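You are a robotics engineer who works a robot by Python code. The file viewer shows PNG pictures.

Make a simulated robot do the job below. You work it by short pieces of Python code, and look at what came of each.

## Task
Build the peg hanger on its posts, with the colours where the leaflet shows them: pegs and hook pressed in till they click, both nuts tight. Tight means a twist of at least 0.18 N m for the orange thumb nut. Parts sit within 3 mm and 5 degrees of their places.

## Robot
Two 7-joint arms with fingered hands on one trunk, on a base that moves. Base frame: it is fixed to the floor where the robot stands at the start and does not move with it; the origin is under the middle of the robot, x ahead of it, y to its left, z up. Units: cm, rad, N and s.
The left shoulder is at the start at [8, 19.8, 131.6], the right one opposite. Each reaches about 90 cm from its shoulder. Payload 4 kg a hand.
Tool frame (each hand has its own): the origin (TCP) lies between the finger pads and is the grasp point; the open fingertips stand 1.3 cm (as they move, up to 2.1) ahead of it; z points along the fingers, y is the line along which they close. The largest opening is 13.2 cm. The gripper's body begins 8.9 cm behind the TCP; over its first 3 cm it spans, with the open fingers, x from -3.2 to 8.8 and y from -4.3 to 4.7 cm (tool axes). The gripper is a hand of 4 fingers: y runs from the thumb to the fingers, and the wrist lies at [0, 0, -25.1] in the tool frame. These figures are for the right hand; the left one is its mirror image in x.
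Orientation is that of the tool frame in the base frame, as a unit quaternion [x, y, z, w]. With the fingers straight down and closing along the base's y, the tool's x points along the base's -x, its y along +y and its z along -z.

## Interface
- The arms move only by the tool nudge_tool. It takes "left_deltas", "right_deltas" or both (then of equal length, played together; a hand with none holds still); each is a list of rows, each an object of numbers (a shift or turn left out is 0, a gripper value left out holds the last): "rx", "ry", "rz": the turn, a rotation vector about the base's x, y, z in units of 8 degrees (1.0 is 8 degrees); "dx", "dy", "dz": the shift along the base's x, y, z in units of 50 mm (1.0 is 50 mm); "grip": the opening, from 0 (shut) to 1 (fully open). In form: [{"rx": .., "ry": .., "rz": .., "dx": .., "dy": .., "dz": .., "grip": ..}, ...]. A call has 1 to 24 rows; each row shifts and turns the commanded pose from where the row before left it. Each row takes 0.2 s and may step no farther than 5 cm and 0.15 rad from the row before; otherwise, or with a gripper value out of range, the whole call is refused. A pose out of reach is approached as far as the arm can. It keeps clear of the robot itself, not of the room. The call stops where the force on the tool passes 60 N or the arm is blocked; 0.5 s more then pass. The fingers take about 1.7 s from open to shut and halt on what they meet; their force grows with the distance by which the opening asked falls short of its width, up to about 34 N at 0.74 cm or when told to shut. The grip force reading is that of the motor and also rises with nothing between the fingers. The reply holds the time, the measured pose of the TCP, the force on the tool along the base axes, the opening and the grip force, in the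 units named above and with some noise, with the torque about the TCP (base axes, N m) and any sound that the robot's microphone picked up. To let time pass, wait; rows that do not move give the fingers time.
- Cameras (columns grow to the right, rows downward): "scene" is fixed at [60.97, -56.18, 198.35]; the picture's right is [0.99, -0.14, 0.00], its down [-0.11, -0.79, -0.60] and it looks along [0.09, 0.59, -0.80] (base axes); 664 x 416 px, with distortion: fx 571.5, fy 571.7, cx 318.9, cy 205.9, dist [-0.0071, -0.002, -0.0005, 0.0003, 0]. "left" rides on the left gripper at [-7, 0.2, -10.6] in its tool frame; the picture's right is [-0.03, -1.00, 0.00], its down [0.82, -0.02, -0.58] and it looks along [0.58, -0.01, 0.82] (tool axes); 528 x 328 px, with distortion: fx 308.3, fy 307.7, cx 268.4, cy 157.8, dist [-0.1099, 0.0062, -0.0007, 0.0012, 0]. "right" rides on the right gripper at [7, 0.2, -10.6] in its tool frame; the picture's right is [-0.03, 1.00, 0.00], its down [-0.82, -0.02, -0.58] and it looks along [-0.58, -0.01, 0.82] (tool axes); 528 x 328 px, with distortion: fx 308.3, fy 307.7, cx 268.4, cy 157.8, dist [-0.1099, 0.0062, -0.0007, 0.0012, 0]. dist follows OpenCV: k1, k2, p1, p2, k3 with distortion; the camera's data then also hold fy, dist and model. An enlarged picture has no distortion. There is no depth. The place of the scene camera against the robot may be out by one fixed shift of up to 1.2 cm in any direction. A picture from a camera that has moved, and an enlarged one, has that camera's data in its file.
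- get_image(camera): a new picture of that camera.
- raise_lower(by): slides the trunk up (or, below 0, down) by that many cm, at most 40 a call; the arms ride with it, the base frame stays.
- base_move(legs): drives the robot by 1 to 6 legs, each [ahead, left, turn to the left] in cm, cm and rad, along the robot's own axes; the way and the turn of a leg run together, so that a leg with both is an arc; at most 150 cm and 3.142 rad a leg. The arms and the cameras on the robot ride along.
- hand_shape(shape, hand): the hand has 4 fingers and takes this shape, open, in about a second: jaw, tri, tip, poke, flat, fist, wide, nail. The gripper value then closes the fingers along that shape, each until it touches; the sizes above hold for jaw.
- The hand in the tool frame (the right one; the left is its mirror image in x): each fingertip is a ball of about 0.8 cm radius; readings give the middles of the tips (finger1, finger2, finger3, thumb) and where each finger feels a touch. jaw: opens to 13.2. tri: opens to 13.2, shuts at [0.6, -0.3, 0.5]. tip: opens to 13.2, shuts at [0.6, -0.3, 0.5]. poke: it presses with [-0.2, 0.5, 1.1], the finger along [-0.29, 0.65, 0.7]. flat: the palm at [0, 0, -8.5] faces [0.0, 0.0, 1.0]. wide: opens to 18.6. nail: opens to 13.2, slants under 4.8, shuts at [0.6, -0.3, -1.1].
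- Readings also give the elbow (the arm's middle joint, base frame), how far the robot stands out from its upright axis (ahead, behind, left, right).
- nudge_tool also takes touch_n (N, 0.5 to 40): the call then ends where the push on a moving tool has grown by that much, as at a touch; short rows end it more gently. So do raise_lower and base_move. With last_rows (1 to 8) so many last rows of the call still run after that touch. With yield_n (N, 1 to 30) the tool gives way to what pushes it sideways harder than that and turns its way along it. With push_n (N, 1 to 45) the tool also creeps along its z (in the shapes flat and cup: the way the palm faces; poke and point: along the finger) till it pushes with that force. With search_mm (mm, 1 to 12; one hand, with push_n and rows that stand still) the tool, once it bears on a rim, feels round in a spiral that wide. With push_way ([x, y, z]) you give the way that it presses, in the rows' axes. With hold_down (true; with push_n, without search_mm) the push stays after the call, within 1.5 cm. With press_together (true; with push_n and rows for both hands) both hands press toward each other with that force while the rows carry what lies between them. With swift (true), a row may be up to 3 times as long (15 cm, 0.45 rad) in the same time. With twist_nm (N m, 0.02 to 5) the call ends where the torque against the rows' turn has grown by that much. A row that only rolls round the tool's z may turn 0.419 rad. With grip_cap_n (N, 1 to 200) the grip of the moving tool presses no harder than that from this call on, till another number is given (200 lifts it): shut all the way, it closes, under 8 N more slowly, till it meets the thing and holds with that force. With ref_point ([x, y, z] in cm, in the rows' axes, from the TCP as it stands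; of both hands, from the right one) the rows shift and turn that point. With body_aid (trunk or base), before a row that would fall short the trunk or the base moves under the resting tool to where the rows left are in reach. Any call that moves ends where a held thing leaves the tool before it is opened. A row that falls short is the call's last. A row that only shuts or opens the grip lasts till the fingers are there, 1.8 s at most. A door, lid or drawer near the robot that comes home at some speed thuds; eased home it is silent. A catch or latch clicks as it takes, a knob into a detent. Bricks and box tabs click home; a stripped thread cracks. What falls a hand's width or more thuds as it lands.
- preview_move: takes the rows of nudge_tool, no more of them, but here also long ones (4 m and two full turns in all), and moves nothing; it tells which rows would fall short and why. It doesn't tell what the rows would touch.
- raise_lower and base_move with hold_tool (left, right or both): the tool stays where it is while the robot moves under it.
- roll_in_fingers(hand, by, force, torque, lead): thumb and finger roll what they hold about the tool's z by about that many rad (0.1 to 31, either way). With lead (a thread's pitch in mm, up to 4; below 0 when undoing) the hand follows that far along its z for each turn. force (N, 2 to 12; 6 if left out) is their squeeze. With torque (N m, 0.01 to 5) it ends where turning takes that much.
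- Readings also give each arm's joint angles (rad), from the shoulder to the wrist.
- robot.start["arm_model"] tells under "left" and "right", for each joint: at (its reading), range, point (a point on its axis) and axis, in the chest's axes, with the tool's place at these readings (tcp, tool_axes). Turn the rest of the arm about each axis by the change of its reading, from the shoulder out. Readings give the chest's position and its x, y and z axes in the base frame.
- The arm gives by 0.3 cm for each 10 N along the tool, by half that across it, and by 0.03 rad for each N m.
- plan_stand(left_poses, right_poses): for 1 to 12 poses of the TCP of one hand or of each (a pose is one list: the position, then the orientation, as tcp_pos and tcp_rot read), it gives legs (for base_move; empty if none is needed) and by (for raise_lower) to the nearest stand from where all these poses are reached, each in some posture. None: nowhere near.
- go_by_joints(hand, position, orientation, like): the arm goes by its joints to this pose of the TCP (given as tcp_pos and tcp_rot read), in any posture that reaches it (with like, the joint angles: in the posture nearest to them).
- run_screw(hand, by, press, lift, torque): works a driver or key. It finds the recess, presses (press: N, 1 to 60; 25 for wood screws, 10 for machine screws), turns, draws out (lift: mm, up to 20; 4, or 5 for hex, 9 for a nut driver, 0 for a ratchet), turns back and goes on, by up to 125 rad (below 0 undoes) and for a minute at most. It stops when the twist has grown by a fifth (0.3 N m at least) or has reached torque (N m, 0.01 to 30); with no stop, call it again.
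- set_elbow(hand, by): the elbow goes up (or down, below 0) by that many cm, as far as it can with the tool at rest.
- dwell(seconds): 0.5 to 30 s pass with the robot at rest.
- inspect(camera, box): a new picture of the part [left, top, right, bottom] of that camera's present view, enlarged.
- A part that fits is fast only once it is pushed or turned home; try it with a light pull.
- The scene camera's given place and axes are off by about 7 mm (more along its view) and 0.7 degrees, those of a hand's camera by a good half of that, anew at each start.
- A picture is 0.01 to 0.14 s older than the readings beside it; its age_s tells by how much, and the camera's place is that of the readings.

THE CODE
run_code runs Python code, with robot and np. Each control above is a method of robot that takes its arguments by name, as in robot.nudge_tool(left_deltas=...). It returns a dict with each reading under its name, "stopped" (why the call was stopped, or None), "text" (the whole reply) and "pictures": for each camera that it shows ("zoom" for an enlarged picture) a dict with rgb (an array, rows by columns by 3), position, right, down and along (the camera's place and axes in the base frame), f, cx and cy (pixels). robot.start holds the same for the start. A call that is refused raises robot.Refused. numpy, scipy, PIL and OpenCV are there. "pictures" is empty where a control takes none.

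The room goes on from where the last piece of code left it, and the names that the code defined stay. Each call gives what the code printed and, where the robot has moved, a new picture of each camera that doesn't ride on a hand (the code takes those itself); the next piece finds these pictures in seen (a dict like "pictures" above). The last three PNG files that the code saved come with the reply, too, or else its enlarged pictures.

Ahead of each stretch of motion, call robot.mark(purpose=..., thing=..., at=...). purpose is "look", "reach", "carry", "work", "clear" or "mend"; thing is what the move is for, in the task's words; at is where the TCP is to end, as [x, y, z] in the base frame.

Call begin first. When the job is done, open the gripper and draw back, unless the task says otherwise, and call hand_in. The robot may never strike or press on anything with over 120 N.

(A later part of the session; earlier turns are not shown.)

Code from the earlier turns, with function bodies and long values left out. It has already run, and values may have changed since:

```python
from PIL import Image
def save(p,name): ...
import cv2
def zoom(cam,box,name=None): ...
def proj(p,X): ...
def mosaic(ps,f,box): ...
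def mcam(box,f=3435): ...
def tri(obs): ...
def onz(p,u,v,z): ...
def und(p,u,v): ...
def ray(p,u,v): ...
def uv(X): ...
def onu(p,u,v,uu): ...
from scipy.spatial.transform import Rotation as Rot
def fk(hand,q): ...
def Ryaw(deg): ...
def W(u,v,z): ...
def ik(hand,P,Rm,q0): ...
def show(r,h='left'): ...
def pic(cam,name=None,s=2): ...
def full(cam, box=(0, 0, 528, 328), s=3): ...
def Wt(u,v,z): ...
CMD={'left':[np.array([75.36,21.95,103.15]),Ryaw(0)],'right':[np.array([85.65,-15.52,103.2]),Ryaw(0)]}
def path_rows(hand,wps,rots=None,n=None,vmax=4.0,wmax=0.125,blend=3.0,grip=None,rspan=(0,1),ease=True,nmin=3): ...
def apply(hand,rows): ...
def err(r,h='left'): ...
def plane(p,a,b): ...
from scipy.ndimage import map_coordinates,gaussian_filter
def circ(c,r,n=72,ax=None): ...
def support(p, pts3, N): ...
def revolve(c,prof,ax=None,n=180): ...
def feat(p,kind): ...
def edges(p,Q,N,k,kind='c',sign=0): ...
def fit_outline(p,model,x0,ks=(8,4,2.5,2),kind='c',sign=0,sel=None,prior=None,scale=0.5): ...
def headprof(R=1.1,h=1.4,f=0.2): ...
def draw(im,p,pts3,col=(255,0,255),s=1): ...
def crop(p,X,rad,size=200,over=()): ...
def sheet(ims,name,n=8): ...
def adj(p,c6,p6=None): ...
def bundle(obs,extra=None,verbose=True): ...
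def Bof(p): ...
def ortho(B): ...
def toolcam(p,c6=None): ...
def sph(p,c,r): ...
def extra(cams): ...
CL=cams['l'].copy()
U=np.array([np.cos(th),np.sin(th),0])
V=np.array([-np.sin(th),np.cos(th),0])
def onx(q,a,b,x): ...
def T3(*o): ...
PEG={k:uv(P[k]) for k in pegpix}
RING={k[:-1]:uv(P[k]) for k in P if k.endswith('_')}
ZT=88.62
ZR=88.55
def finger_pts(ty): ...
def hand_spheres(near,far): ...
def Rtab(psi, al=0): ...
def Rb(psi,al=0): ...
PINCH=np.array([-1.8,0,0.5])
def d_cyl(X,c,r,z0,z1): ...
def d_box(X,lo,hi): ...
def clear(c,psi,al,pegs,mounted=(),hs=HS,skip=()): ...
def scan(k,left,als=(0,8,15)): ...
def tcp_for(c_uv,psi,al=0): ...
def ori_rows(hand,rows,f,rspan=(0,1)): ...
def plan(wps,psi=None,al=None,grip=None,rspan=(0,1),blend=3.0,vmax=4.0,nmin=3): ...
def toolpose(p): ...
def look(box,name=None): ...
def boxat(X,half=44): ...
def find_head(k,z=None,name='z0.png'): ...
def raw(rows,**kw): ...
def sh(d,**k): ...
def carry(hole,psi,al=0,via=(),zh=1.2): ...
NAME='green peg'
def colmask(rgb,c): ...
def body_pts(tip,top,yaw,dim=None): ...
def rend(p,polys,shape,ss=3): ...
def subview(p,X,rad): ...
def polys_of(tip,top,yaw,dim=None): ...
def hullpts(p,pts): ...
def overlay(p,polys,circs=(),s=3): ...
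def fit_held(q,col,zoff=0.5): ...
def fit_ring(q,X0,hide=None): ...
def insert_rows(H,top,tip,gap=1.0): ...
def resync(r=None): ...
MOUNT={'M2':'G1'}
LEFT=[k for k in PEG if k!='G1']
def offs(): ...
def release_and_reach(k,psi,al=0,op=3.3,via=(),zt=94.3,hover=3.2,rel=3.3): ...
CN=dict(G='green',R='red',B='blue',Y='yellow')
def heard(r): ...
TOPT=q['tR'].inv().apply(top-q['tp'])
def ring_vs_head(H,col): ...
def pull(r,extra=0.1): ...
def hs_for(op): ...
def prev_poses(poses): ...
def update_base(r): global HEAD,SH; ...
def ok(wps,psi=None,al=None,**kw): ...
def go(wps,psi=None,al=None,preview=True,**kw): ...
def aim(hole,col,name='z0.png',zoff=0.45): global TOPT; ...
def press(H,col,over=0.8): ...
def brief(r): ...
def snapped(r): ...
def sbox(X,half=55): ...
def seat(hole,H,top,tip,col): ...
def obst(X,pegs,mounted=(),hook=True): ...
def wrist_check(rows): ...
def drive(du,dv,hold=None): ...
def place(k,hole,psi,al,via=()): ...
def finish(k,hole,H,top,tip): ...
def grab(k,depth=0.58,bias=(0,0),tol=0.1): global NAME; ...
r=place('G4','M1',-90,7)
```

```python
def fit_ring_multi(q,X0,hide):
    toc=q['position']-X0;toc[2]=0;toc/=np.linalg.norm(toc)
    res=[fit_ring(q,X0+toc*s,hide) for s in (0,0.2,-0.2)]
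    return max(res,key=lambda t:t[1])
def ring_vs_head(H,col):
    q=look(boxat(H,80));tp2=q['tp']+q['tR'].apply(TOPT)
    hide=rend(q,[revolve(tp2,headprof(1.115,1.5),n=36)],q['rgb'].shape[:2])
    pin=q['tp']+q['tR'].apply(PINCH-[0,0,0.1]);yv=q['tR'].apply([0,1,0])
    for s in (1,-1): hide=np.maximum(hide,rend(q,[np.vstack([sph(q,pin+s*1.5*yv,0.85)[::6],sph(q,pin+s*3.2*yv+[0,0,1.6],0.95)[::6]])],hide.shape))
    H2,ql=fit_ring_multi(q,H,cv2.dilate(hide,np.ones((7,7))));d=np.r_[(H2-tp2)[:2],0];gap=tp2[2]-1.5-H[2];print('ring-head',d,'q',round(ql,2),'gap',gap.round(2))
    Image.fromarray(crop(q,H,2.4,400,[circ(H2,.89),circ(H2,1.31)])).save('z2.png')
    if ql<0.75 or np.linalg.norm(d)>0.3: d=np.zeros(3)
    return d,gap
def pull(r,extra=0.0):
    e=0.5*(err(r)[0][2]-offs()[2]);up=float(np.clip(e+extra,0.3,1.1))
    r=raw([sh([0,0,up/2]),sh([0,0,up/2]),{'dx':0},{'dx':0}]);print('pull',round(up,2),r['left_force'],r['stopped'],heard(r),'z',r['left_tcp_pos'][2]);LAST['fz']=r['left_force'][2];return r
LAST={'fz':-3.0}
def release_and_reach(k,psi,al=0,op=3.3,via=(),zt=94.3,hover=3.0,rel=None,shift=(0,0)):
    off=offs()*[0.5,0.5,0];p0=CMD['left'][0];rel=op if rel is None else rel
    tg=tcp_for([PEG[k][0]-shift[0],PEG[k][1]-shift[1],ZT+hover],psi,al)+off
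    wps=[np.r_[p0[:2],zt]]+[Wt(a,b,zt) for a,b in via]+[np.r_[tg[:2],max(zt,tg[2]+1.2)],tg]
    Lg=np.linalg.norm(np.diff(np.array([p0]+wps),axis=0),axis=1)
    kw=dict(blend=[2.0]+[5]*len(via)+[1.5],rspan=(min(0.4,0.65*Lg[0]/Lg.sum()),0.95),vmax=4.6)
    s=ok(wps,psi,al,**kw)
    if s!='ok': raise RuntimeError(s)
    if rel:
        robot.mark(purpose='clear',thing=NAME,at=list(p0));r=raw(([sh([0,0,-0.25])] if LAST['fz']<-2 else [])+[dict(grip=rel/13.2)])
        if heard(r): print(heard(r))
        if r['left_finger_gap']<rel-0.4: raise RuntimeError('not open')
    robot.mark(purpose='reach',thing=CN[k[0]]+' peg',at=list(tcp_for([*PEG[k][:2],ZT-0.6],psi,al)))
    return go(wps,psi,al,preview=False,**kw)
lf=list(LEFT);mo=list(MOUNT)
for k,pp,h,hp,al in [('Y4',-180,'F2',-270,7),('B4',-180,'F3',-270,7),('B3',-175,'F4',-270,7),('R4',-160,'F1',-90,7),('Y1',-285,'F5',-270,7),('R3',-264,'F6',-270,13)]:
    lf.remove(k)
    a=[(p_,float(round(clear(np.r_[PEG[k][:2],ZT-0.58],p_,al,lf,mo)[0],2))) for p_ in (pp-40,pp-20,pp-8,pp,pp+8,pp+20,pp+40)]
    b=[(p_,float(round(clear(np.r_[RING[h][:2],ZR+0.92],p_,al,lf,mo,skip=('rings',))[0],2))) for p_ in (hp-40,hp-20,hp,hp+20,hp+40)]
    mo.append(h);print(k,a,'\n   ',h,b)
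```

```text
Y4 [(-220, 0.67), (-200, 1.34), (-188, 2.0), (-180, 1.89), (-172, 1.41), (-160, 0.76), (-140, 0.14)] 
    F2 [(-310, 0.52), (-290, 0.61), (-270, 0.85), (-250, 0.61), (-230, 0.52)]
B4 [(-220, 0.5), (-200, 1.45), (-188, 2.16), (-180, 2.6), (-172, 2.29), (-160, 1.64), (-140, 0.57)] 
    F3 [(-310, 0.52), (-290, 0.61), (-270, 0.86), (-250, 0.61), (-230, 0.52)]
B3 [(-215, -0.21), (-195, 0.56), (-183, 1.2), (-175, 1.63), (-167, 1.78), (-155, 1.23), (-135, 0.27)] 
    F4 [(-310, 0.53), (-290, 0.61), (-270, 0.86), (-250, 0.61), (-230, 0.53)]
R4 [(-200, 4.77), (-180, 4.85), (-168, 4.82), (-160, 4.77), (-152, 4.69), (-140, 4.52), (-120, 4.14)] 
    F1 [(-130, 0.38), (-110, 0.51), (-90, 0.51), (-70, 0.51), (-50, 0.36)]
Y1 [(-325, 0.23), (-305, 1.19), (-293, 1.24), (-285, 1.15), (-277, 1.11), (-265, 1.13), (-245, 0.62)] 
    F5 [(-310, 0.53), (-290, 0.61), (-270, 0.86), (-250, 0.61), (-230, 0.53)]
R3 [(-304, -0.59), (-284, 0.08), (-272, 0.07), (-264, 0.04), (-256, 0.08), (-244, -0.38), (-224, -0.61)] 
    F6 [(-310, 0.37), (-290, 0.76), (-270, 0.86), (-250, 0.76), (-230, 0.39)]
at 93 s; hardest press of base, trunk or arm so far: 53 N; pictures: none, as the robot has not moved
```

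```python
_plan=plan
def cpinch(): return CMD['left'][0]+CMD['left'][1].apply(PINCH)
def plan(wps,psi=None,al=None,pinch=False,**kw):
    if not pinch: return _plan(wps,psi,al,**kw)
    keep=CMD['left'][0].copy();CMD['left'][0]=cpinch()
    try: rows,sw,ps_=_plan(wps,psi,al,**kw)
    finally: CMD['left'][0]=keep
    Rr=CMD['left'][1]
    for w in rows:
        Rn=Rot.from_rotvec(np.radians(8*np.array([w['rx'],w['ry'],w['rz']])))*Rr;d=(Rr.apply(PINCH)-Rn.apply(PINCH))/5;Rr=Rn
        w['dx']+=float(d[0]);w['dy']+=float(d[1]);w['dz']+=float(d[2])
    return rows,sw,ps_
def carry(hole,psi,al=0,via=(),zh=1.0,zc=100.3):
    p0=cpinch();off=offs()*[0.5,0.5,0.5]
    tg=Wt(*RING[hole][:2],ZR+zh+8.9)+off
    wps=[np.r_[p0[:2],zc+0.4]]+[Wt(a,b,zc) for a,b in via]+[np.r_[tg[:2],zc],tg]
    Lg=np.linalg.norm(np.diff(np.array([p0]+wps),axis=0),axis=1)
    robot.mark(purpose='carry',thing=NAME,at=list(tcp_for([*RING[hole][:2],ZR+1.9],psi,al)))
    return go(wps,psi,al,pinch=True,blend=[2.0]+[5]*len(via)+[1.2],rspan=(4.0/Lg.sum(),0.96),vmax=4.4)
def release_and_reach(k,psi,al=0,op=3.3,via=(),zt=94.0,hover=3.0,rel=None,shift=(0,0)):
    off=offs()*[0.5,0.5,0];p0=cpinch();rel=op if rel is None else rel
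    tg=Wt(PEG[k][0]-shift[0],PEG[k][1]-shift[1],ZT+hover)+off
    wps=[np.r_[p0[:2],zt]]+[Wt(a,b,zt) for a,b in via]+[np.r_[tg[:2],max(zt-0.5,tg[2]+1.2)],tg]
    Lg=np.linalg.norm(np.diff(np.array([p0]+wps),axis=0),axis=1)
    kw=dict(pinch=True,blend=[2.0]+[5]*len(via)+[1.5],rspan=(2.2/Lg.sum(),0.97),vmax=4.4)
    s=ok(wps,psi,al,**kw)
    if s!='ok': raise RuntimeError(s)
    if rel:
        robot.mark(purpose='clear',thing=NAME,at=list(CMD['left'][0]));r=raw(([sh([0,0,-0.25])] if LAST['fz']<-2 else [])+[dict(grip=rel/13.2)])
        if heard(r): print(heard(r))
        if r['left_finger_gap']<rel-0.4: raise RuntimeError('not open')
    robot.mark(purpose='reach',thing=CN[k[0]]+' peg',at=list(tcp_for([*PEG[k][:2],ZT-0.6],psi,al)))
    return go(wps,psi,al,preview=False,**kw)
r=release_and_reach('Y4',-188,7);brief(r)
r=grab('Y4')
r=place('Y4','F2',-245,7)
```

```text
{'stopped': None, 'clock': 98.5, 'tcp_pos': [80.33, 55.08, 92.6], 'force': [0.6, 0.6, -0.3], 'ft_torque': [0.0, -0.01, 0.01], 'finger_gap': 3.24, 'grasp_force': 0.2}
Y4 head [30.61 64.52 88.62] map [30.48 64.32 88.62] R 1.124 q 0.58 in tool [-2.1  -0.18  3.74] tool-cmd [-0.22  0.04  0.25]
Y4 head [30.49 64.46 88.62] map [30.48 64.32 88.62] R 1.118 q 0.52 in tool [-1.93 -0.   -0.12] tool-cmd [-0.12 -0.04  0.23]
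left to do [-0.21 -0.03  0.02] force [-0.4, 0.0, 0.1]
held 1.26 22.1 [[-1.75, 0.97, 0.5], None, None, [-1.74, -1.24, 0.53]] [0.6, 0.5, 0.1] [] [[-1.83, 1.53, 0.37], [1.82, 0.43, 0.4], [1.77, -0.65, 0.5], [-1.86, -1.7, 0.46]]
F2 hole [25.63 60.35 88.55] map [25.56 60.18 88.55] q 0.96 | tip [25.7  60.06 89.79] lean [0.34 0.19] cost 26 top in tool [-1.52 -0.1  -0.02] | hole-tip [-0.16  0.25 -1.24]
{'stopped': None, 'clock': 108.0, 'tcp_pos': [76.18, 48.35, 91.43], 'force': [-0.3, -0.7, 6.8], 'ft_torque': [0.07, 0.06, -0.02], 'finger_gap': 1.36, 'grasp_force': 21.8}
ring-head [ 0.01 -0.    0.  ] q 0.88 gap 1.33
{'stopped': None, 'clock': 109.4, 'tcp_pos': [76.25, 48.46, 89.79], 'force': [1.4, 1.0, 11.5], 'ft_torque': [0.14, 0.14, -0.02], 'finger_gap': 1.37, 'grasp_force': 21.9}
['heard: snap'] [0.01 0.05 0.97] [[-1.83, 1.53, 0.37], [1.82, 0.43, 0.4], [1.76, -0.58, 0.31], [-1.86, -1.54, 0.36]] [[-1.8, 0.98, 0.41], None, None, [-1.77, -1.21, 0.35]]
pull 1.1 [1.9, 1.4, 0.2] None [] z 90.28
at 110 s; hardest press of base, trunk or arm so far: 53 N; pictures: scene, z0.png, z2.png, z1.png
```

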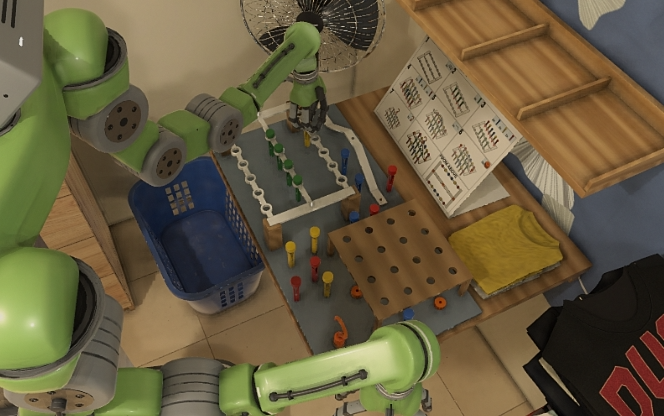

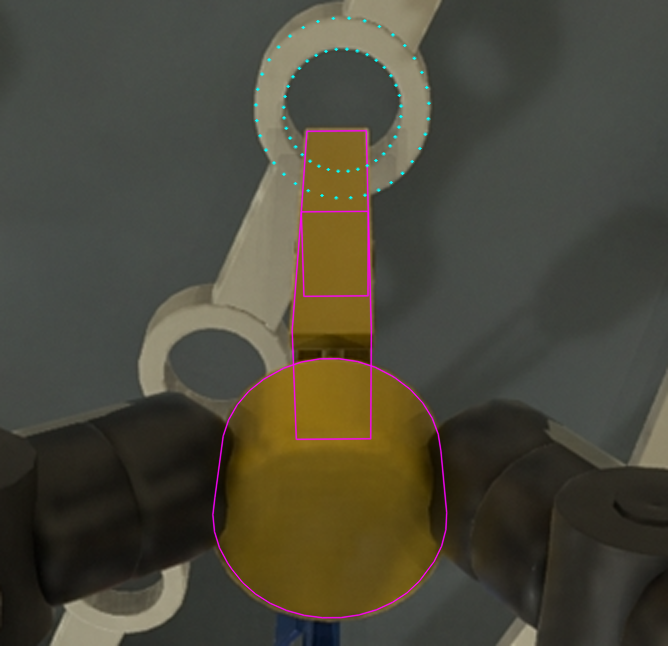

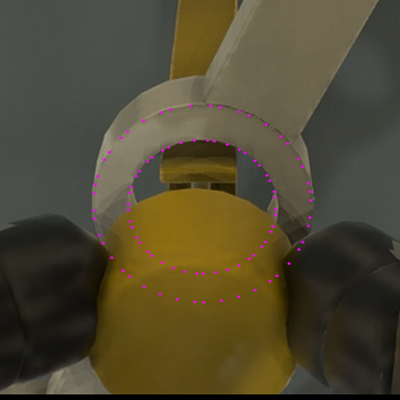

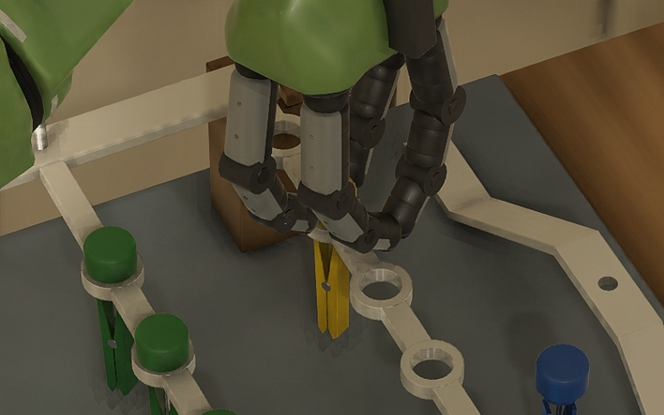

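```python
def pull(r,extra=0.08):
    e=0.5*(err(r)[0][2]-offs()[2]);up=float(np.clip(e+extra,0.3,1.3))
    r=raw([sh([0,0,up/2]),sh([0,0,up/2]),{'dx':0},{'dx':0}]);print('pull',round(up,2),r['left_force'],r['stopped'],heard(r),'z',r['left_tcp_pos'][2]);LAST['fz']=r['left_force'][2];return r
r=release_and_reach('B4',-192,7);brief(r)
a_=zoom('scene',sbox(Wt(*RING['F2'])))
r=grab('B4')
r=place('B4','F3',-245,7);Image.fromarray(a_['rgb']).save('z2.png')
```

```text
{'stopped': None, 'clock': 114.2, 'tcp_pos': [85.3, 39.36, 92.59], 'force': [-0.1, 0.1, -0.4], 'ft_torque': [0.02, -0.01, 0.01], 'finger_gap': 3.15, 'grasp_force': 0.0}
B4 head [30.85 48.1  88.62] map [30.6  48.12 88.62] R 1.124 q 0.41 in tool [-2.   -0.26  3.75] tool-cmd [ 0.03 -0.25  0.26]
B4 head [30.59 48.13 88.62] map [30.6  48.12 88.62] R 1.111 q 0.69 in tool [-1.78  0.07 -0.12] tool-cmd [-0.18 -0.24  0.22]
left to do [-0.05 -0.07  0.04] force [-0.3, -0.3, 0.2]
held 0.96 22.4 [[-1.85, 1.43, 0.54], None, None, [-1.87, -0.85, 0.44]] [-0.7, -0.3, -0.4] [] [[-1.77, 1.8, 0.54], [1.88, 0.42, 0.53], [1.78, -0.56, 0.36], [-1.89, -1.39, 0.47]]
F3 hole [25.52 55.28 88.55] map [25.56 55.19 88.55] q 0.92 | tip [25.27 54.98 89.7 ] lean [-0.56 -0.06] cost 41 top in tool [-1.64  0.26 -0.03] | hole-tip [ 0.14  0.37 -1.15]
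{'stopped': None, 'clock': 123.4, 'tcp_pos': [78.0, 43.83, 91.68], 'force': [-1.0, -0.8, 6.1], 'ft_torque': [0.03, 0.07, 0.01], 'finger_gap': 1.02, 'grasp_force': 21.8}
ring-head [-0.07 -0.06  0.  ] q 0.96 gap 1.49
{'stopped': None, 'clock': 124.8, 'tcp_pos': [78.07, 43.77, 89.78], 'force': [0.5, -1.3, 13.7], 'ft_torque': [0.16, 0.14, 0.08], 'finger_gap': 1.02, 'grasp_force': 22.1}
['heard: snap'] [-0.14 -0.07  1.08] [[-1.83, 1.74, 0.37], [1.76, 0.38, 0.36], [1.8, -0.51, 0.39], [-1.94, -1.3, 0.37]] [[-1.74, 1.33, 0.37], None, None, [-1.77, -0.89, 0.47]]
pull 1.19 [0.4, -0.6, -1.3] None [] z 90.05
at 126 s; hardest press of base, trunk or arm so far: 53 N; pictures: scene, z0.png, z1.png, z2.png
```

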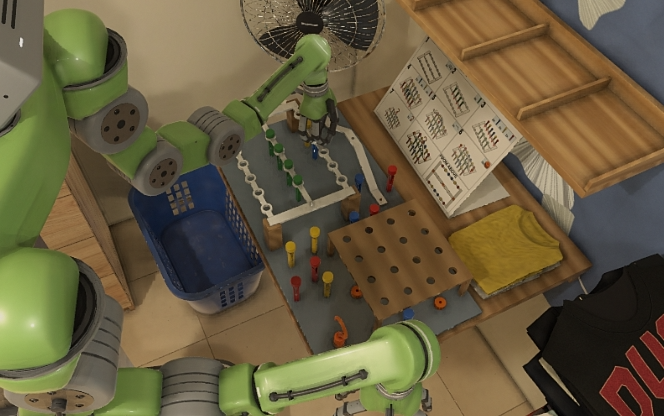

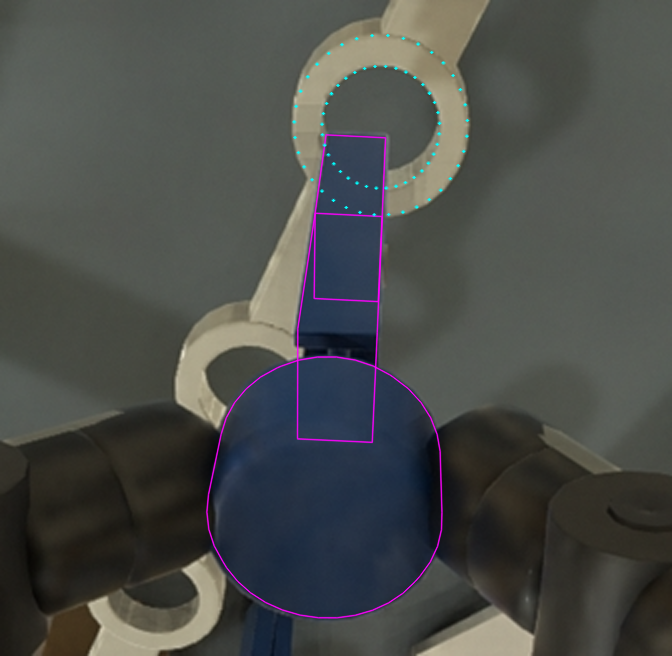

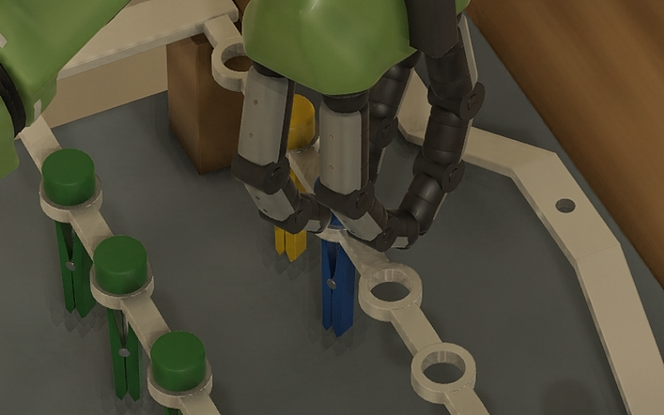

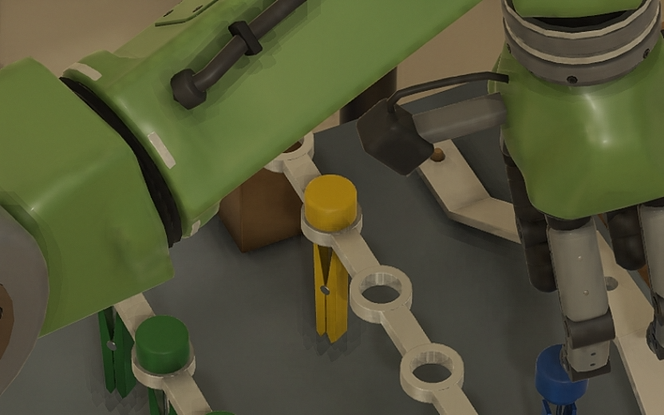

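```python
r=release_and_reach('B3',-176,7);brief(r)
r=grab('B3')
r=place('B3','F4',-240,7)
```

```text
{'stopped': None, 'clock': 130.2, 'tcp_pos': [87.53, 31.33, 92.79], 'force': [0.2, 0.1, -0.3], 'ft_torque': [-0.02, 0.03, 0.0], 'finger_gap': 3.33, 'grasp_force': 0.1}
B3 head [30.05 39.29 88.62] map [29.91 39.28 88.62] R 1.122 q 0.5 in tool [-2.09 -0.22  3.93] tool-cmd [-0.02 -0.22  0.44]
B3 head [29.83 39.3  88.62] map [29.91 39.28 88.62] R 1.114 q 0.6 in tool [-1.75  0.08 -0.12] tool-cmd [-0.24 -0.2   0.39]
left to do [ 0.   -0.08  0.04] force [-0.1, -0.2, 0.6]
held 1.16 22.3 [[-1.83, 1.19, 0.36], None, None, [-1.81, -1.02, 0.41]] [-0.7, 0.3, -0.2] [] [[-1.76, 1.73, 0.45], [1.86, 0.29, 0.42], [1.83, -0.6, 0.41], [-1.78, -1.41, 0.5]]
F4 hole [25.59 50.37 88.55] map [25.57 50.22 88.55] q 0.98 | tip [25.23 49.98 89.61] lean [0.94 0.68] cost 72 top in tool [-1.56  0.08 -0.02] | hole-tip [ 0.22  0.48 -1.06]
{'stopped': None, 'clock': 140.6, 'tcp_pos': [79.69, 39.05, 91.64], 'force': [-0.4, -0.1, 6.1], 'ft_torque': [0.09, 0.08, 0.02], 'finger_gap': 1.16, 'grasp_force': 22.1}
ring-head [-0.19  0.03  0.  ] q 0.98 gap 1.28
{'stopped': None, 'clock': 142.1, 'tcp_pos': [79.63, 39.1, 89.69], 'force': [0.0, -2.8, 9.4], 'ft_torque': [0.08, 0.14, 0.03], 'finger_gap': 1.16, 'grasp_force': 21.8}
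['heard: snap'] [ 0.1  -0.14  0.73] [[-1.76, 1.73, 0.45], [1.86, 0.29, 0.42], [1.83, -0.6, 0.41], [-1.82, -1.49, 0.32]] [[-1.84, 1.2, 0.38], None, None, [-1.85, -1.01, 0.5]]
pull 0.87 [2.9, -1.4, -1.7] None [] z 89.92
at 143 s; hardest press of base, trunk or arm so far: 53 N; pictures: scene, z0.png, z2.png, z1.png
```

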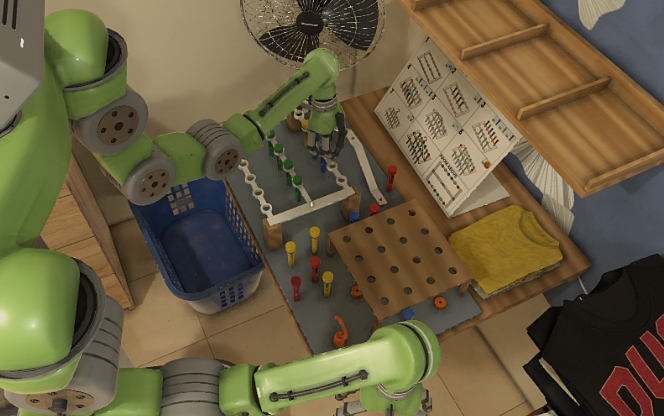

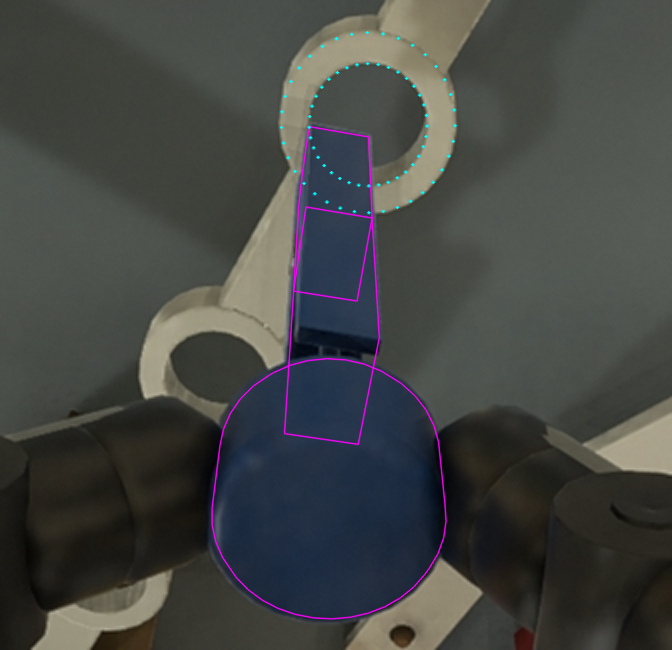

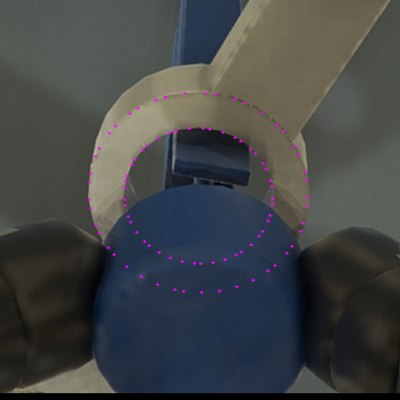

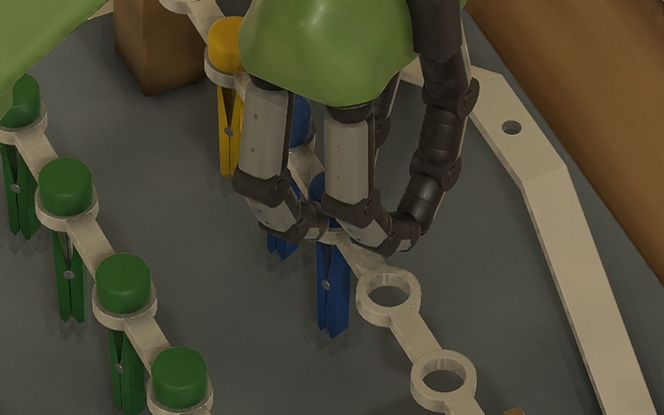

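```python
r=release_and_reach('Y1',-285,7,via=[(18,27)]);brief(r);print(r['left_joint angles'])
r=grab('Y1')
r=place('Y1','F5',-265,7,via=[(19,26)])
```

```text
{'stopped': None, 'clock': 147.8, 'tcp_pos': [73.92, 2.54, 92.73], 'force': [-0.5, 0.5, 0.0], 'ft_torque': [0.01, -0.01, 0.02], 'finger_gap': 3.29, 'grasp_force': 0.0}
[-0.173, -0.457, 1.204, 1.185, 1.075, -2.449, -1.929]
Y1 head [10.57 17.7  88.62] map [10.64 17.77 88.62] R 1.125 q 0.41 in tool [-2.37 -0.16  3.88] tool-cmd [-0.14 -0.34  0.43]
Y1 head [10.73 17.71 88.62] map [10.64 17.77 88.62] R 1.115 q 0.61 in tool [-1.56 -0.11 -0.23] tool-cmd [-0.1  -0.15  0.26]
left to do [ 0.12 -0.14  0.17] force [0.7, 0.3, 0.4]
held 1.29 22.1 [[-1.82, 1.17, 0.37], None, None, [-1.8, -1.15, 0.41]] [-0.8, 0.0, 0.2] [] [[-1.86, 1.72, 0.43], [1.78, 0.49, 0.38], [1.89, -0.49, 0.46], [-1.85, -1.56, 0.42]]
F5 hole [25.48 45.24 88.55] map [25.57 45.23 88.55] q 0.78 | tip [25.42 44.77 89.75] lean [-0.51  0.72] cost 445 top in tool [-1.54  0.06 -0.02] | hole-tip [-0.09  0.47 -1.2 ]
{'stopped': None, 'clock': 157.9, 'tcp_pos': [80.63, 34.03, 91.53], 'force': [0.4, -0.2, 5.9], 'ft_torque': [0.04, 0.09, 0.0], 'finger_gap': 1.32, 'grasp_force': 22.3}
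Traceback (most recent call last):
  File "code53", line 3, in press
    d,gap=ring_vs_head(H,col);rows=[]
          ~~~~~~~~~~~~^^^^^^^
  File "code62", line 11, in ring_vs_head
    H2,ql=fit_ring_multi(q,H,cv2.dilate(hide,np.ones((7,7))));d=np.r_[(H2-tp2)[:2],0];gap=tp2[2]-1.5-H[2];print('ring-head',d,'q',round(ql,2),'gap',gap.round(2))
          ~~~~~~~~~~~~~~^^^^^^^^^^^^^^^^^^^^^^^^^^^^^^^^^^^^^
  File "code62", line 4, in fit_ring_multi
    res=[fit_ring(q,X0+toc*s,hide) for s in (0,0.2,-0.2)]
         ~~~~~~~~^^^^^^^^^^^^^^^^^
  File "code35", line 29, in fit_ring
    w=np.clip(g/(np.percentile(g[keep],50)+1e-6),0,1)*keep;Qs.append((R_,E,N,w))
                 ~~~~~~~~~~~~~^^^^^^^^^^^^
IndexError: index -1 is out of bounds for axis 0 with size 0
at 158 s; hardest press of base, trunk or arm so far: 53 N; pictures: scene, z2.png, z0.png
```

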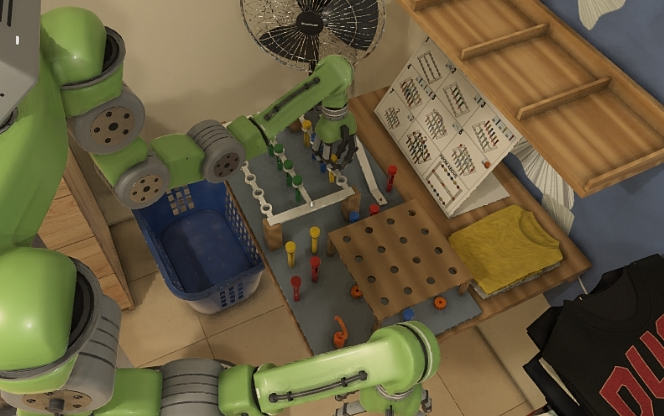

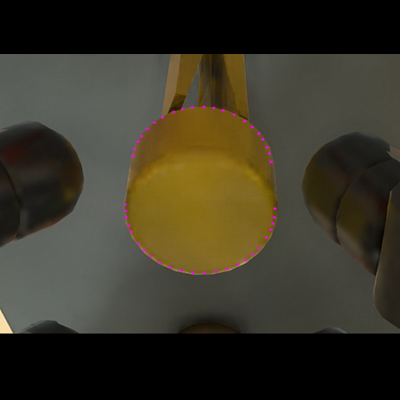

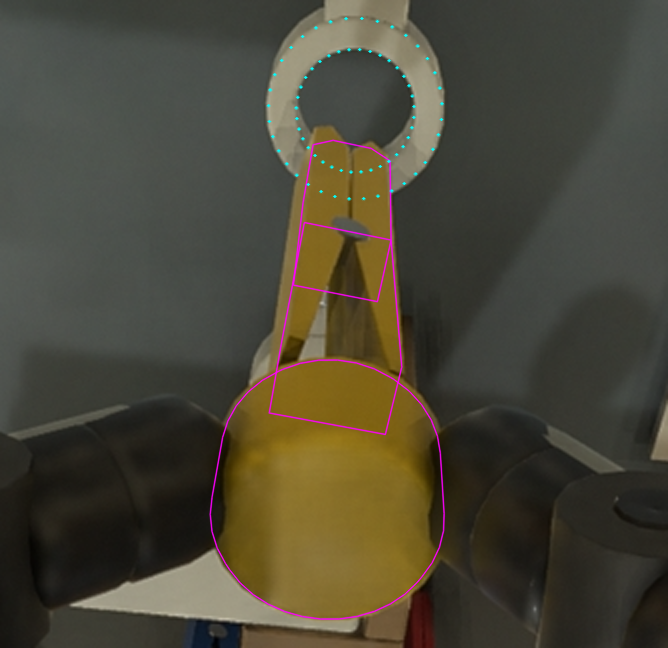

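```python
_fr=fit_ring
def fit_ring_multi(q,X0,hide):
    toc=q['position']-X0;toc[2]=0;toc/=np.linalg.norm(toc);res=[(X0,0.0)]
    for s in (0,0.2,-0.2):
        try: res.append(fit_ring(q,X0+toc*s,hide))
        except IndexError: pass
    return max(res,key=lambda t:t[1])
im=np.array(Image.open('z0.png')).astype(float)
for x,y in [(296,220),(325,140),(330,190),(372,190),(300,60),(400,150),(410,330)]:
    c=im[y,x];print(c,((min(c[0],1.2*c[1])-c[2])/(c.max()+8)).round(2))
_cm=colmask
def colmask(rgb,c):
    if c!='Y': return _cm(rgb,c)
    f=gaussian_filter(rgb.astype(np.float32),(0.6,0.6,0));return np.clip(((np.minimum(f[...,0],f[...,1]*1.2)-f[...,2])/(f.max(2)+8)-0.32)/0.14,0,1)
def finish2(k,hole,H):
    r=press(H,k[0])
    if not snapped(r) and r['left_force'][2]<12 and abs(r['left_tcp_pos'][2]-90.15)<0.6:
        r=raw([sh([0,0,-0.2])]*2,touch_n=9);brief(r);print('more',heard(r))
        if r['stopped']: resync();CMD['left'][0][2]-=0.05*max(0,r['left_force'][2])
    if not snapped(r): zoom('scene',sbox(H),'z1.png');raise RuntimeError('no click')
    r=pull(r,0.1);MOUNT[hole]=k;zoom('scene',sbox(H),'z1.png');return r
r=finish2('Y1','F5',Wt(25.48,45.24,ZR))
```

```text
[130. 111.  62.] 0.49
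[124. 100.  40.] 0.61
[127. 101.  34.] 0.65
[130. 105.  39.] 0.63
[158. 154. 130.] 0.17
[113. 109.  90.] 0.19
[44. 36. 24.] 0.37
ring-head [-0.02 -0.09  0.  ] q 0.78 gap 1.3
{'stopped': None, 'clock': 159.3, 'tcp_pos': [80.45, 33.98, 89.71], 'force': [-0.2, -0.1, 11.8], 'ft_torque': [0.16, 0.14, 0.04], 'finger_gap': 1.35, 'grasp_force': 22.3}
['heard: snap'] [-0.14  0.06  0.89] [[-1.77, 1.55, 0.39], [1.78, 0.49, 0.38], [1.89, -0.49, 0.46], [-1.78, -1.5, 0.33]] [[-1.82, 1.19, 0.49], None, None, [-1.82, -0.98, 0.42]]
pull 1.05 [-0.3, 0.3, -1.8] None [] z 90.09
at 161 s; hardest press of base, trunk or arm so far: 53 N; pictures: scene, z2.png, z1.png
```

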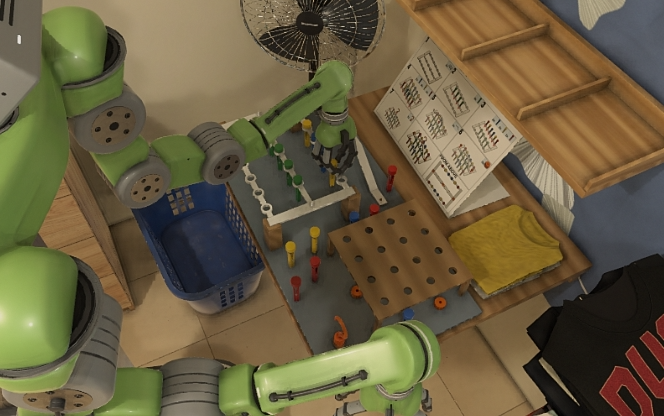

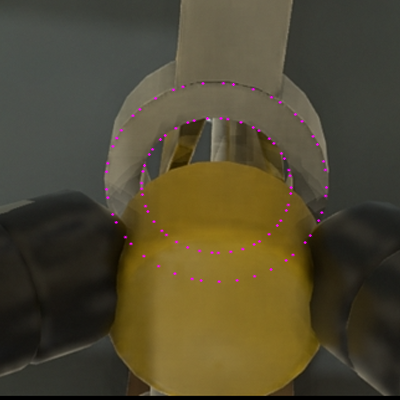

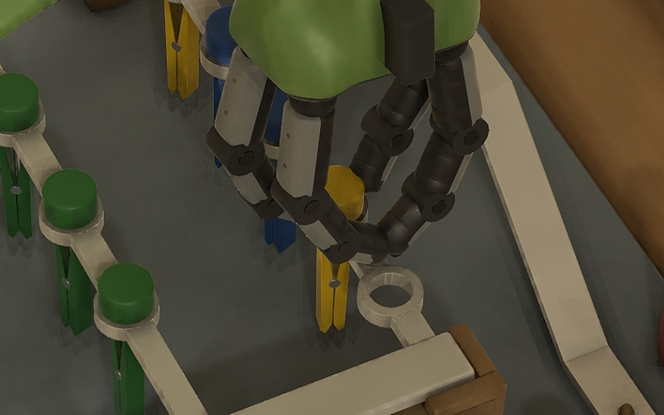

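```python
def best_grip(k,als,psis,op=3.0,depth=0.52):
    hs=hs_for(op);lf=[j for j in LEFT if j!=k]
    for al in als:
        res=[]
        for psi in psis:
            c=np.r_[PEG[k][:2],ZT-depth];R=Rtab(psi,al);Xs=R.apply(hs[:,:3]-PINCH)+c;D=obst(Xs,lf,list(MOUNT))
            m=sorted((round(float((d-hs[:,3]).min()),2),n) for n,d in D.items())[:2];res.append((m,psi))
        res.sort(key=lambda t:-t[0][0][0]);print(k,al,res[:4])
best_grip('R3',(7,13,15),list(range(-292,-246,3))+list(range(-112,-66,3)))
```

```text
R3 7 [([(0.3, 'B2'), (0.36, 'board')], -82), ([(0.24, 'B2'), (0.48, 'board')], -85), ([(0.24, 'board'), (0.38, 'B2')], -79), ([(0.2, 'B2'), (0.52, 'posts')], -88)]
R3 13 [([(0.34, 'B2'), (0.36, 'board')], -82), ([(0.26, 'board'), (0.29, 'B2')], -280), ([(0.26, 'B2'), (0.48, 'board')], -85), ([(0.24, 'board'), (0.43, 'B2')], -79)]
R3 15 [([(0.35, 'B2'), (0.36, 'board')], -82), ([(0.28, 'board'), (0.3, 'B2')], -280), ([(0.27, 'B2'), (0.48, 'board')], -85), ([(0.24, 'board'), (0.45, 'B2')], -79)]
at 161 s; hardest press of base, trunk or arm so far: 53 N; pictures: none, as the robot has not moved
```

```python
def finish(k,hole,H,top,tip):
    r=raw(insert_rows(H,top,tip),touch_n=12);brief(r)
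    if r['stopped']:
        resync()
        if r['left_tcp_pos'][2]>96.5 or r['left_force'][2]>9: raise RuntimeError('touch on the way in')
    return finish2(k,hole,H)
r=release_and_reach('R4',-225,7);brief(r);print(r['left_joint angles'])
r=grab('R4')
r=place('R4','F6',-258,7)
```

```text
{'stopped': None, 'clock': 164.8, 'tcp_pos': [95.94, 31.62, 92.47], 'force': [-0.3, 1.1, -0.1], 'ft_torque': [0.02, 0.02, -0.03], 'finger_gap': 3.34, 'grasp_force': 0.0}
[0.365, 0.764, 0.438, 0.374, 0.661, -1.806, -1.854]
R4 head [38.79 38.3  88.62] map [38.69 38.14 88.62] R 1.12 q 0.56 in tool [-2.1  -0.2   3.59] tool-cmd [-0.14 -0.02  0.11]
R4 head [38.82 38.24 88.62] map [38.69 38.14 88.62] R 1.11 q 0.76 in tool [-1.84 -0.04  0.01] tool-cmd [-0.03 -0.16  0.21]
left to do [-0.07  0.08 -0.1 ] force [-0.7, -0.5, 0.5]
held 1.08 22.3 [[-1.83, 1.23, 0.57], None, None, [-1.75, -0.96, 0.54]] [-0.6, -0.8, -0.3] [] [[-1.79, 1.72, 0.38], [1.72, 0.5, 0.45], [1.83, -0.54, 0.33], [-1.8, -1.58, 0.51]]
F6 hole [25.55 40.3  88.55] map [25.58 40.26 88.55] q 0.94 | tip [25.39 39.9  89.7 ] lean [-0.04  0.6 ] cost 240 top in tool [-1.56  0.15 -0.02] | hole-tip [ 0.03  0.43 -1.14]
{'stopped': None, 'clock': 174.1, 'tcp_pos': [82.08, 29.24, 91.54], 'force': [0.2, 0.6, 5.9], 'ft_torque': [0.12, 0.05, -0.03], 'finger_gap': 1.14, 'grasp_force': 22.1}
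ring-head [0.05 0.07 0.  ] q 0.94 gap 1.3
{'stopped': None, 'clock': 175.5, 'tcp_pos': [82.33, 29.3, 89.85], 'force': [-0.4, 0.3, 10.9], 'ft_torque': [0.17, 0.07, 0.0], 'finger_gap': 1.15, 'grasp_force': 22.5}
['heard: snap'] [ 0.   -0.09  0.95] [[-1.79, 1.72, 0.38], [1.72, 0.5, 0.45], [1.83, -0.54, 0.33], [-1.85, -1.4, 0.37]] [[-1.84, 1.32, 0.38], None, None, [-1.76, -0.89, 0.49]]
pull 1.04 [1.1, 0.4, -1.8] None [] z 90.15
at 176 s; hardest press of base, trunk or arm so far: 53 N; pictures: scene, z0.png, z2.png, z1.png
```

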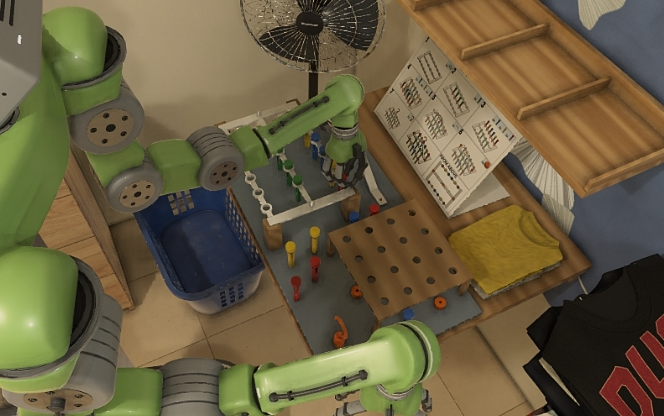

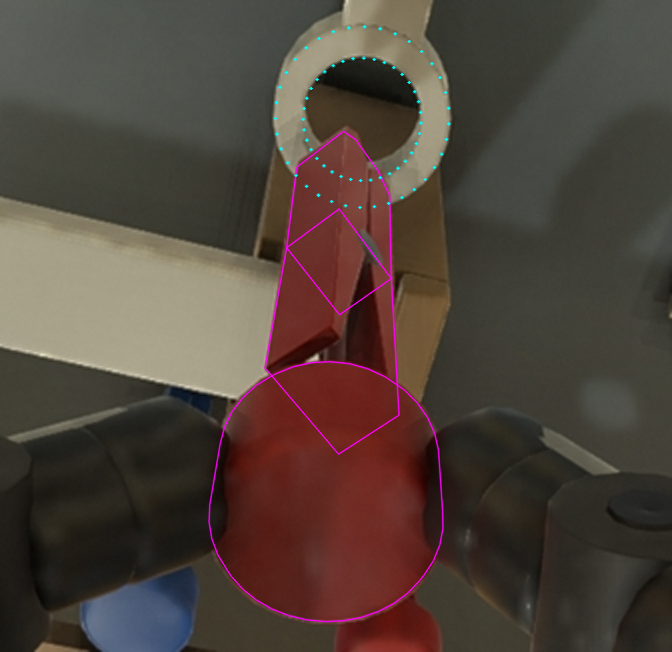

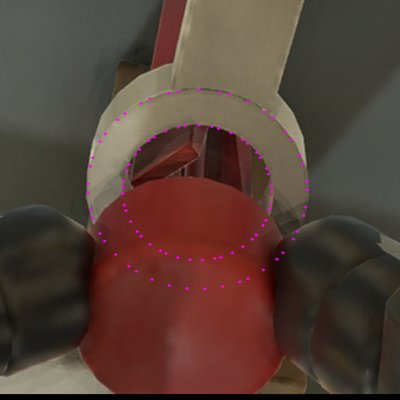

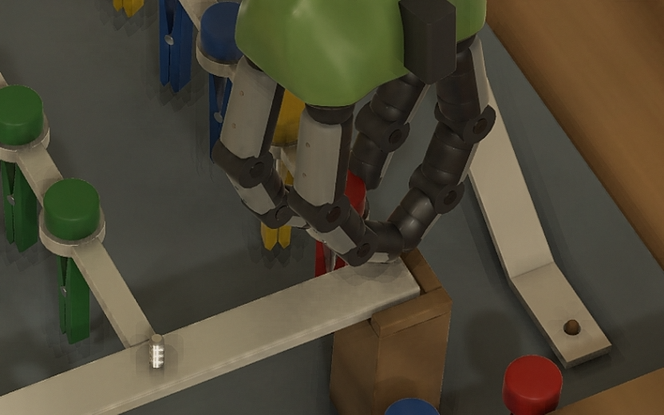

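```python
r=release_and_reach('R3',-83,7,op=3.1);brief(r);print(r['left_joint angles'],err(r))
X,pin,ql,q=find_head('R3');Xb,_,qlb,_=find_head('B2',name='z2.png')
Fq=adj(full('left',(100,0,430,200),3),CL);im=Fq['rgb'].copy()
for a in np.linspace(22,34,25): c_=proj(Fq,Wt(a,28.0,87.85));cv2.circle(im,(int(c_[0]),int(c_[1])),2,(255,0,255),-1)
for a in np.linspace(23.9,27.5,8): c_=proj(Fq,Wt(a,34.3,88.6));cv2.circle(im,(int(c_[0]),int(c_[1])),2,(255,0,255),-1)
Image.fromarray(im).save('z1.png')
```

```text
{'stopped': None, 'clock': 182.8, 'tcp_pos': [86.72, 22.6, 92.6], 'force': [0.3, 0.3, 0.2], 'ft_torque': [-0.01, -0.04, -0.04], 'finger_gap': 3.24, 'grasp_force': 0.0}
[0.154, 0.171, 1.237, 0.222, 0.565, -2.046, 0.956] (array([-0.22, -0.17,  0.26]), array([ 0.3 ,  0.03, -0.18]))
R3 head [28.73 29.54 88.62] map [28.68 29.45 88.62] R 1.116 q 0.54 in tool [-2.23  0.22  3.8 ] tool-cmd [-0.24 -0.07  0.33]
B2 head [23.48 29.71 88.62] map [23.37 29.62 88.62] R 1.114 q 0.71 in tool [-1.44 -4.97  3.9 ] tool-cmd [-0.24 -0.07  0.33]
at 183 s; hardest press of base, trunk or arm so far: 53 N; pictures: scene, z0.png, z2.png, z1.png
```

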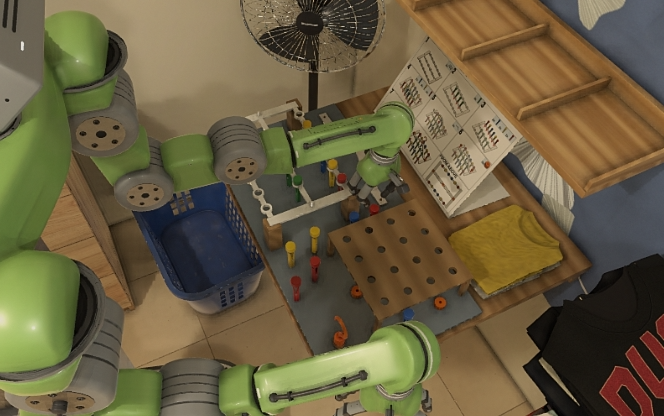

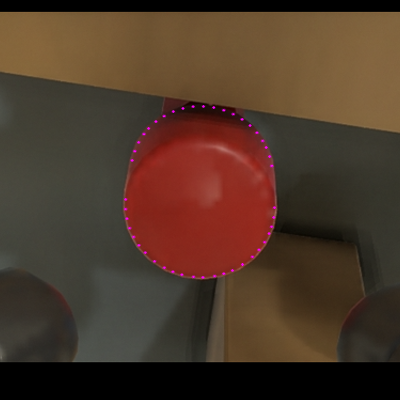

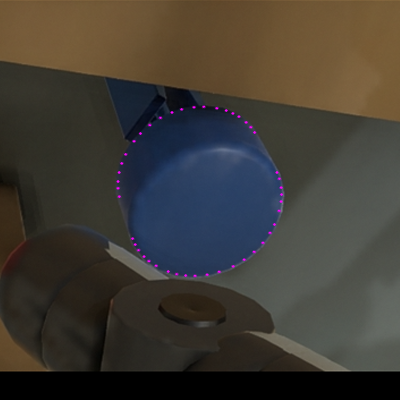

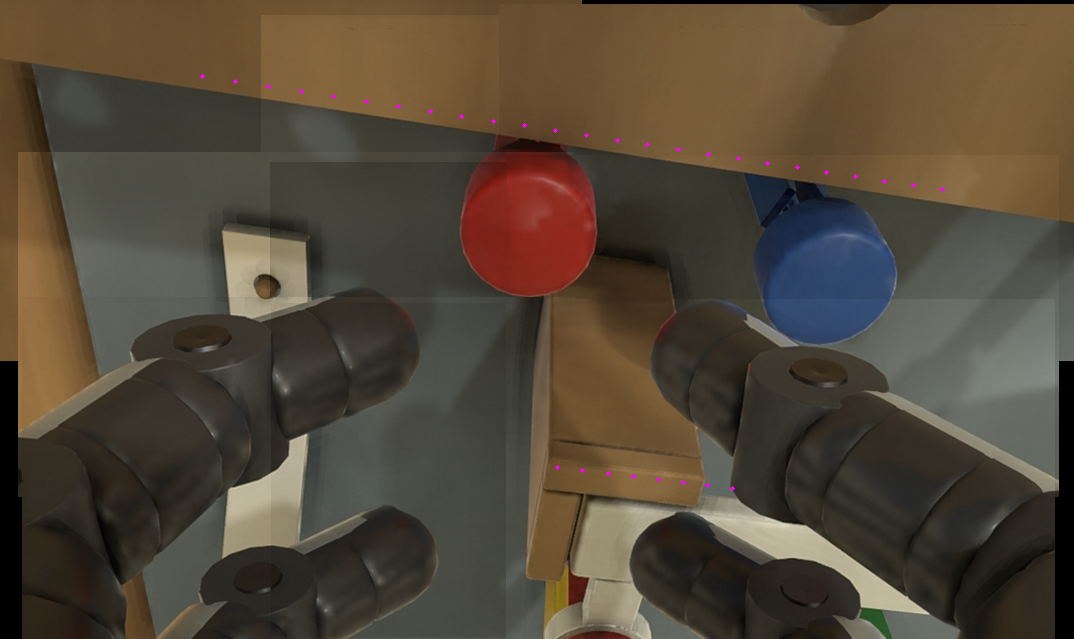

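```python
r=grab('R3',0.52,bias=(0.1,0.05))
r=place('R3','F1',-95,7)
```

```text
R3 head [28.73 29.54 88.62] map [28.68 29.45 88.62] R 1.116 q 0.58 in tool [-2.23  0.22  3.8 ] tool-cmd [-0.24 -0.07  0.33]
R3 head [28.82 29.46 88.62] map [28.68 29.45 88.62] R 1.11 q 0.71 in tool [-1.84 -0.16 -0.09] tool-cmd [-0.11 -0.03  0.27]
left to do [-0.1  -0.17  0.06] force [0.4, -0.2, -0.3]
held 1.11 12.3 [[-1.79, 1.16, 0.49], None, None, [-1.79, -1.01, 0.52]] [0.2, 0.4, 1.1] [] [[-1.8, 1.86, 0.51], [1.74, 0.77, 0.5], [1.78, -0.38, 0.55], [-1.79, -1.59, 0.54]]
F1 hole [25.63 65.4  88.55] map [25.56 65.16 88.55] q 0.84 | tip [25.62 65.45 89.64] lean [ 0.34 -0.51] cost 187 top in tool [-1.66  0.1  -0.04] | hole-tip [ 0.02 -0.04 -1.09]
{'stopped': None, 'clock': 193.2, 'tcp_pos': [73.25, 55.83, 91.85], 'force': [0.2, -0.3, 5.8], 'ft_torque': [-0.11, -0.03, 0.0], 'finger_gap': 1.14, 'grasp_force': 22.0}
ring-head [ 0.05 -0.03  0.  ] q 0.93 gap 1.48
{'stopped': None, 'clock': 194.6, 'tcp_pos': [73.3, 55.87, 90.06], 'force': [-0.7, -2.0, 13.4], 'ft_torque': [-0.24, -0.03, -0.03], 'finger_gap': 1.13, 'grasp_force': 22.2}
['heard: snap'] [-0.09 -0.11  1.34] [[-1.8, 1.58, 0.34], [1.84, 0.55, 0.37], [1.78, -0.38, 0.55], [-1.79, -1.49, 0.46]] [[-1.93, 1.2, 0.42], None, None, [-1.81, -0.96, 0.38]]
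pull 1.3 [1.2, -2.3, -1.7] None [] z 90.24
at 196 s; hardest press of base, trunk or arm so far: 53 N; pictures: scene, z0.png, z2.png, z1.png
```

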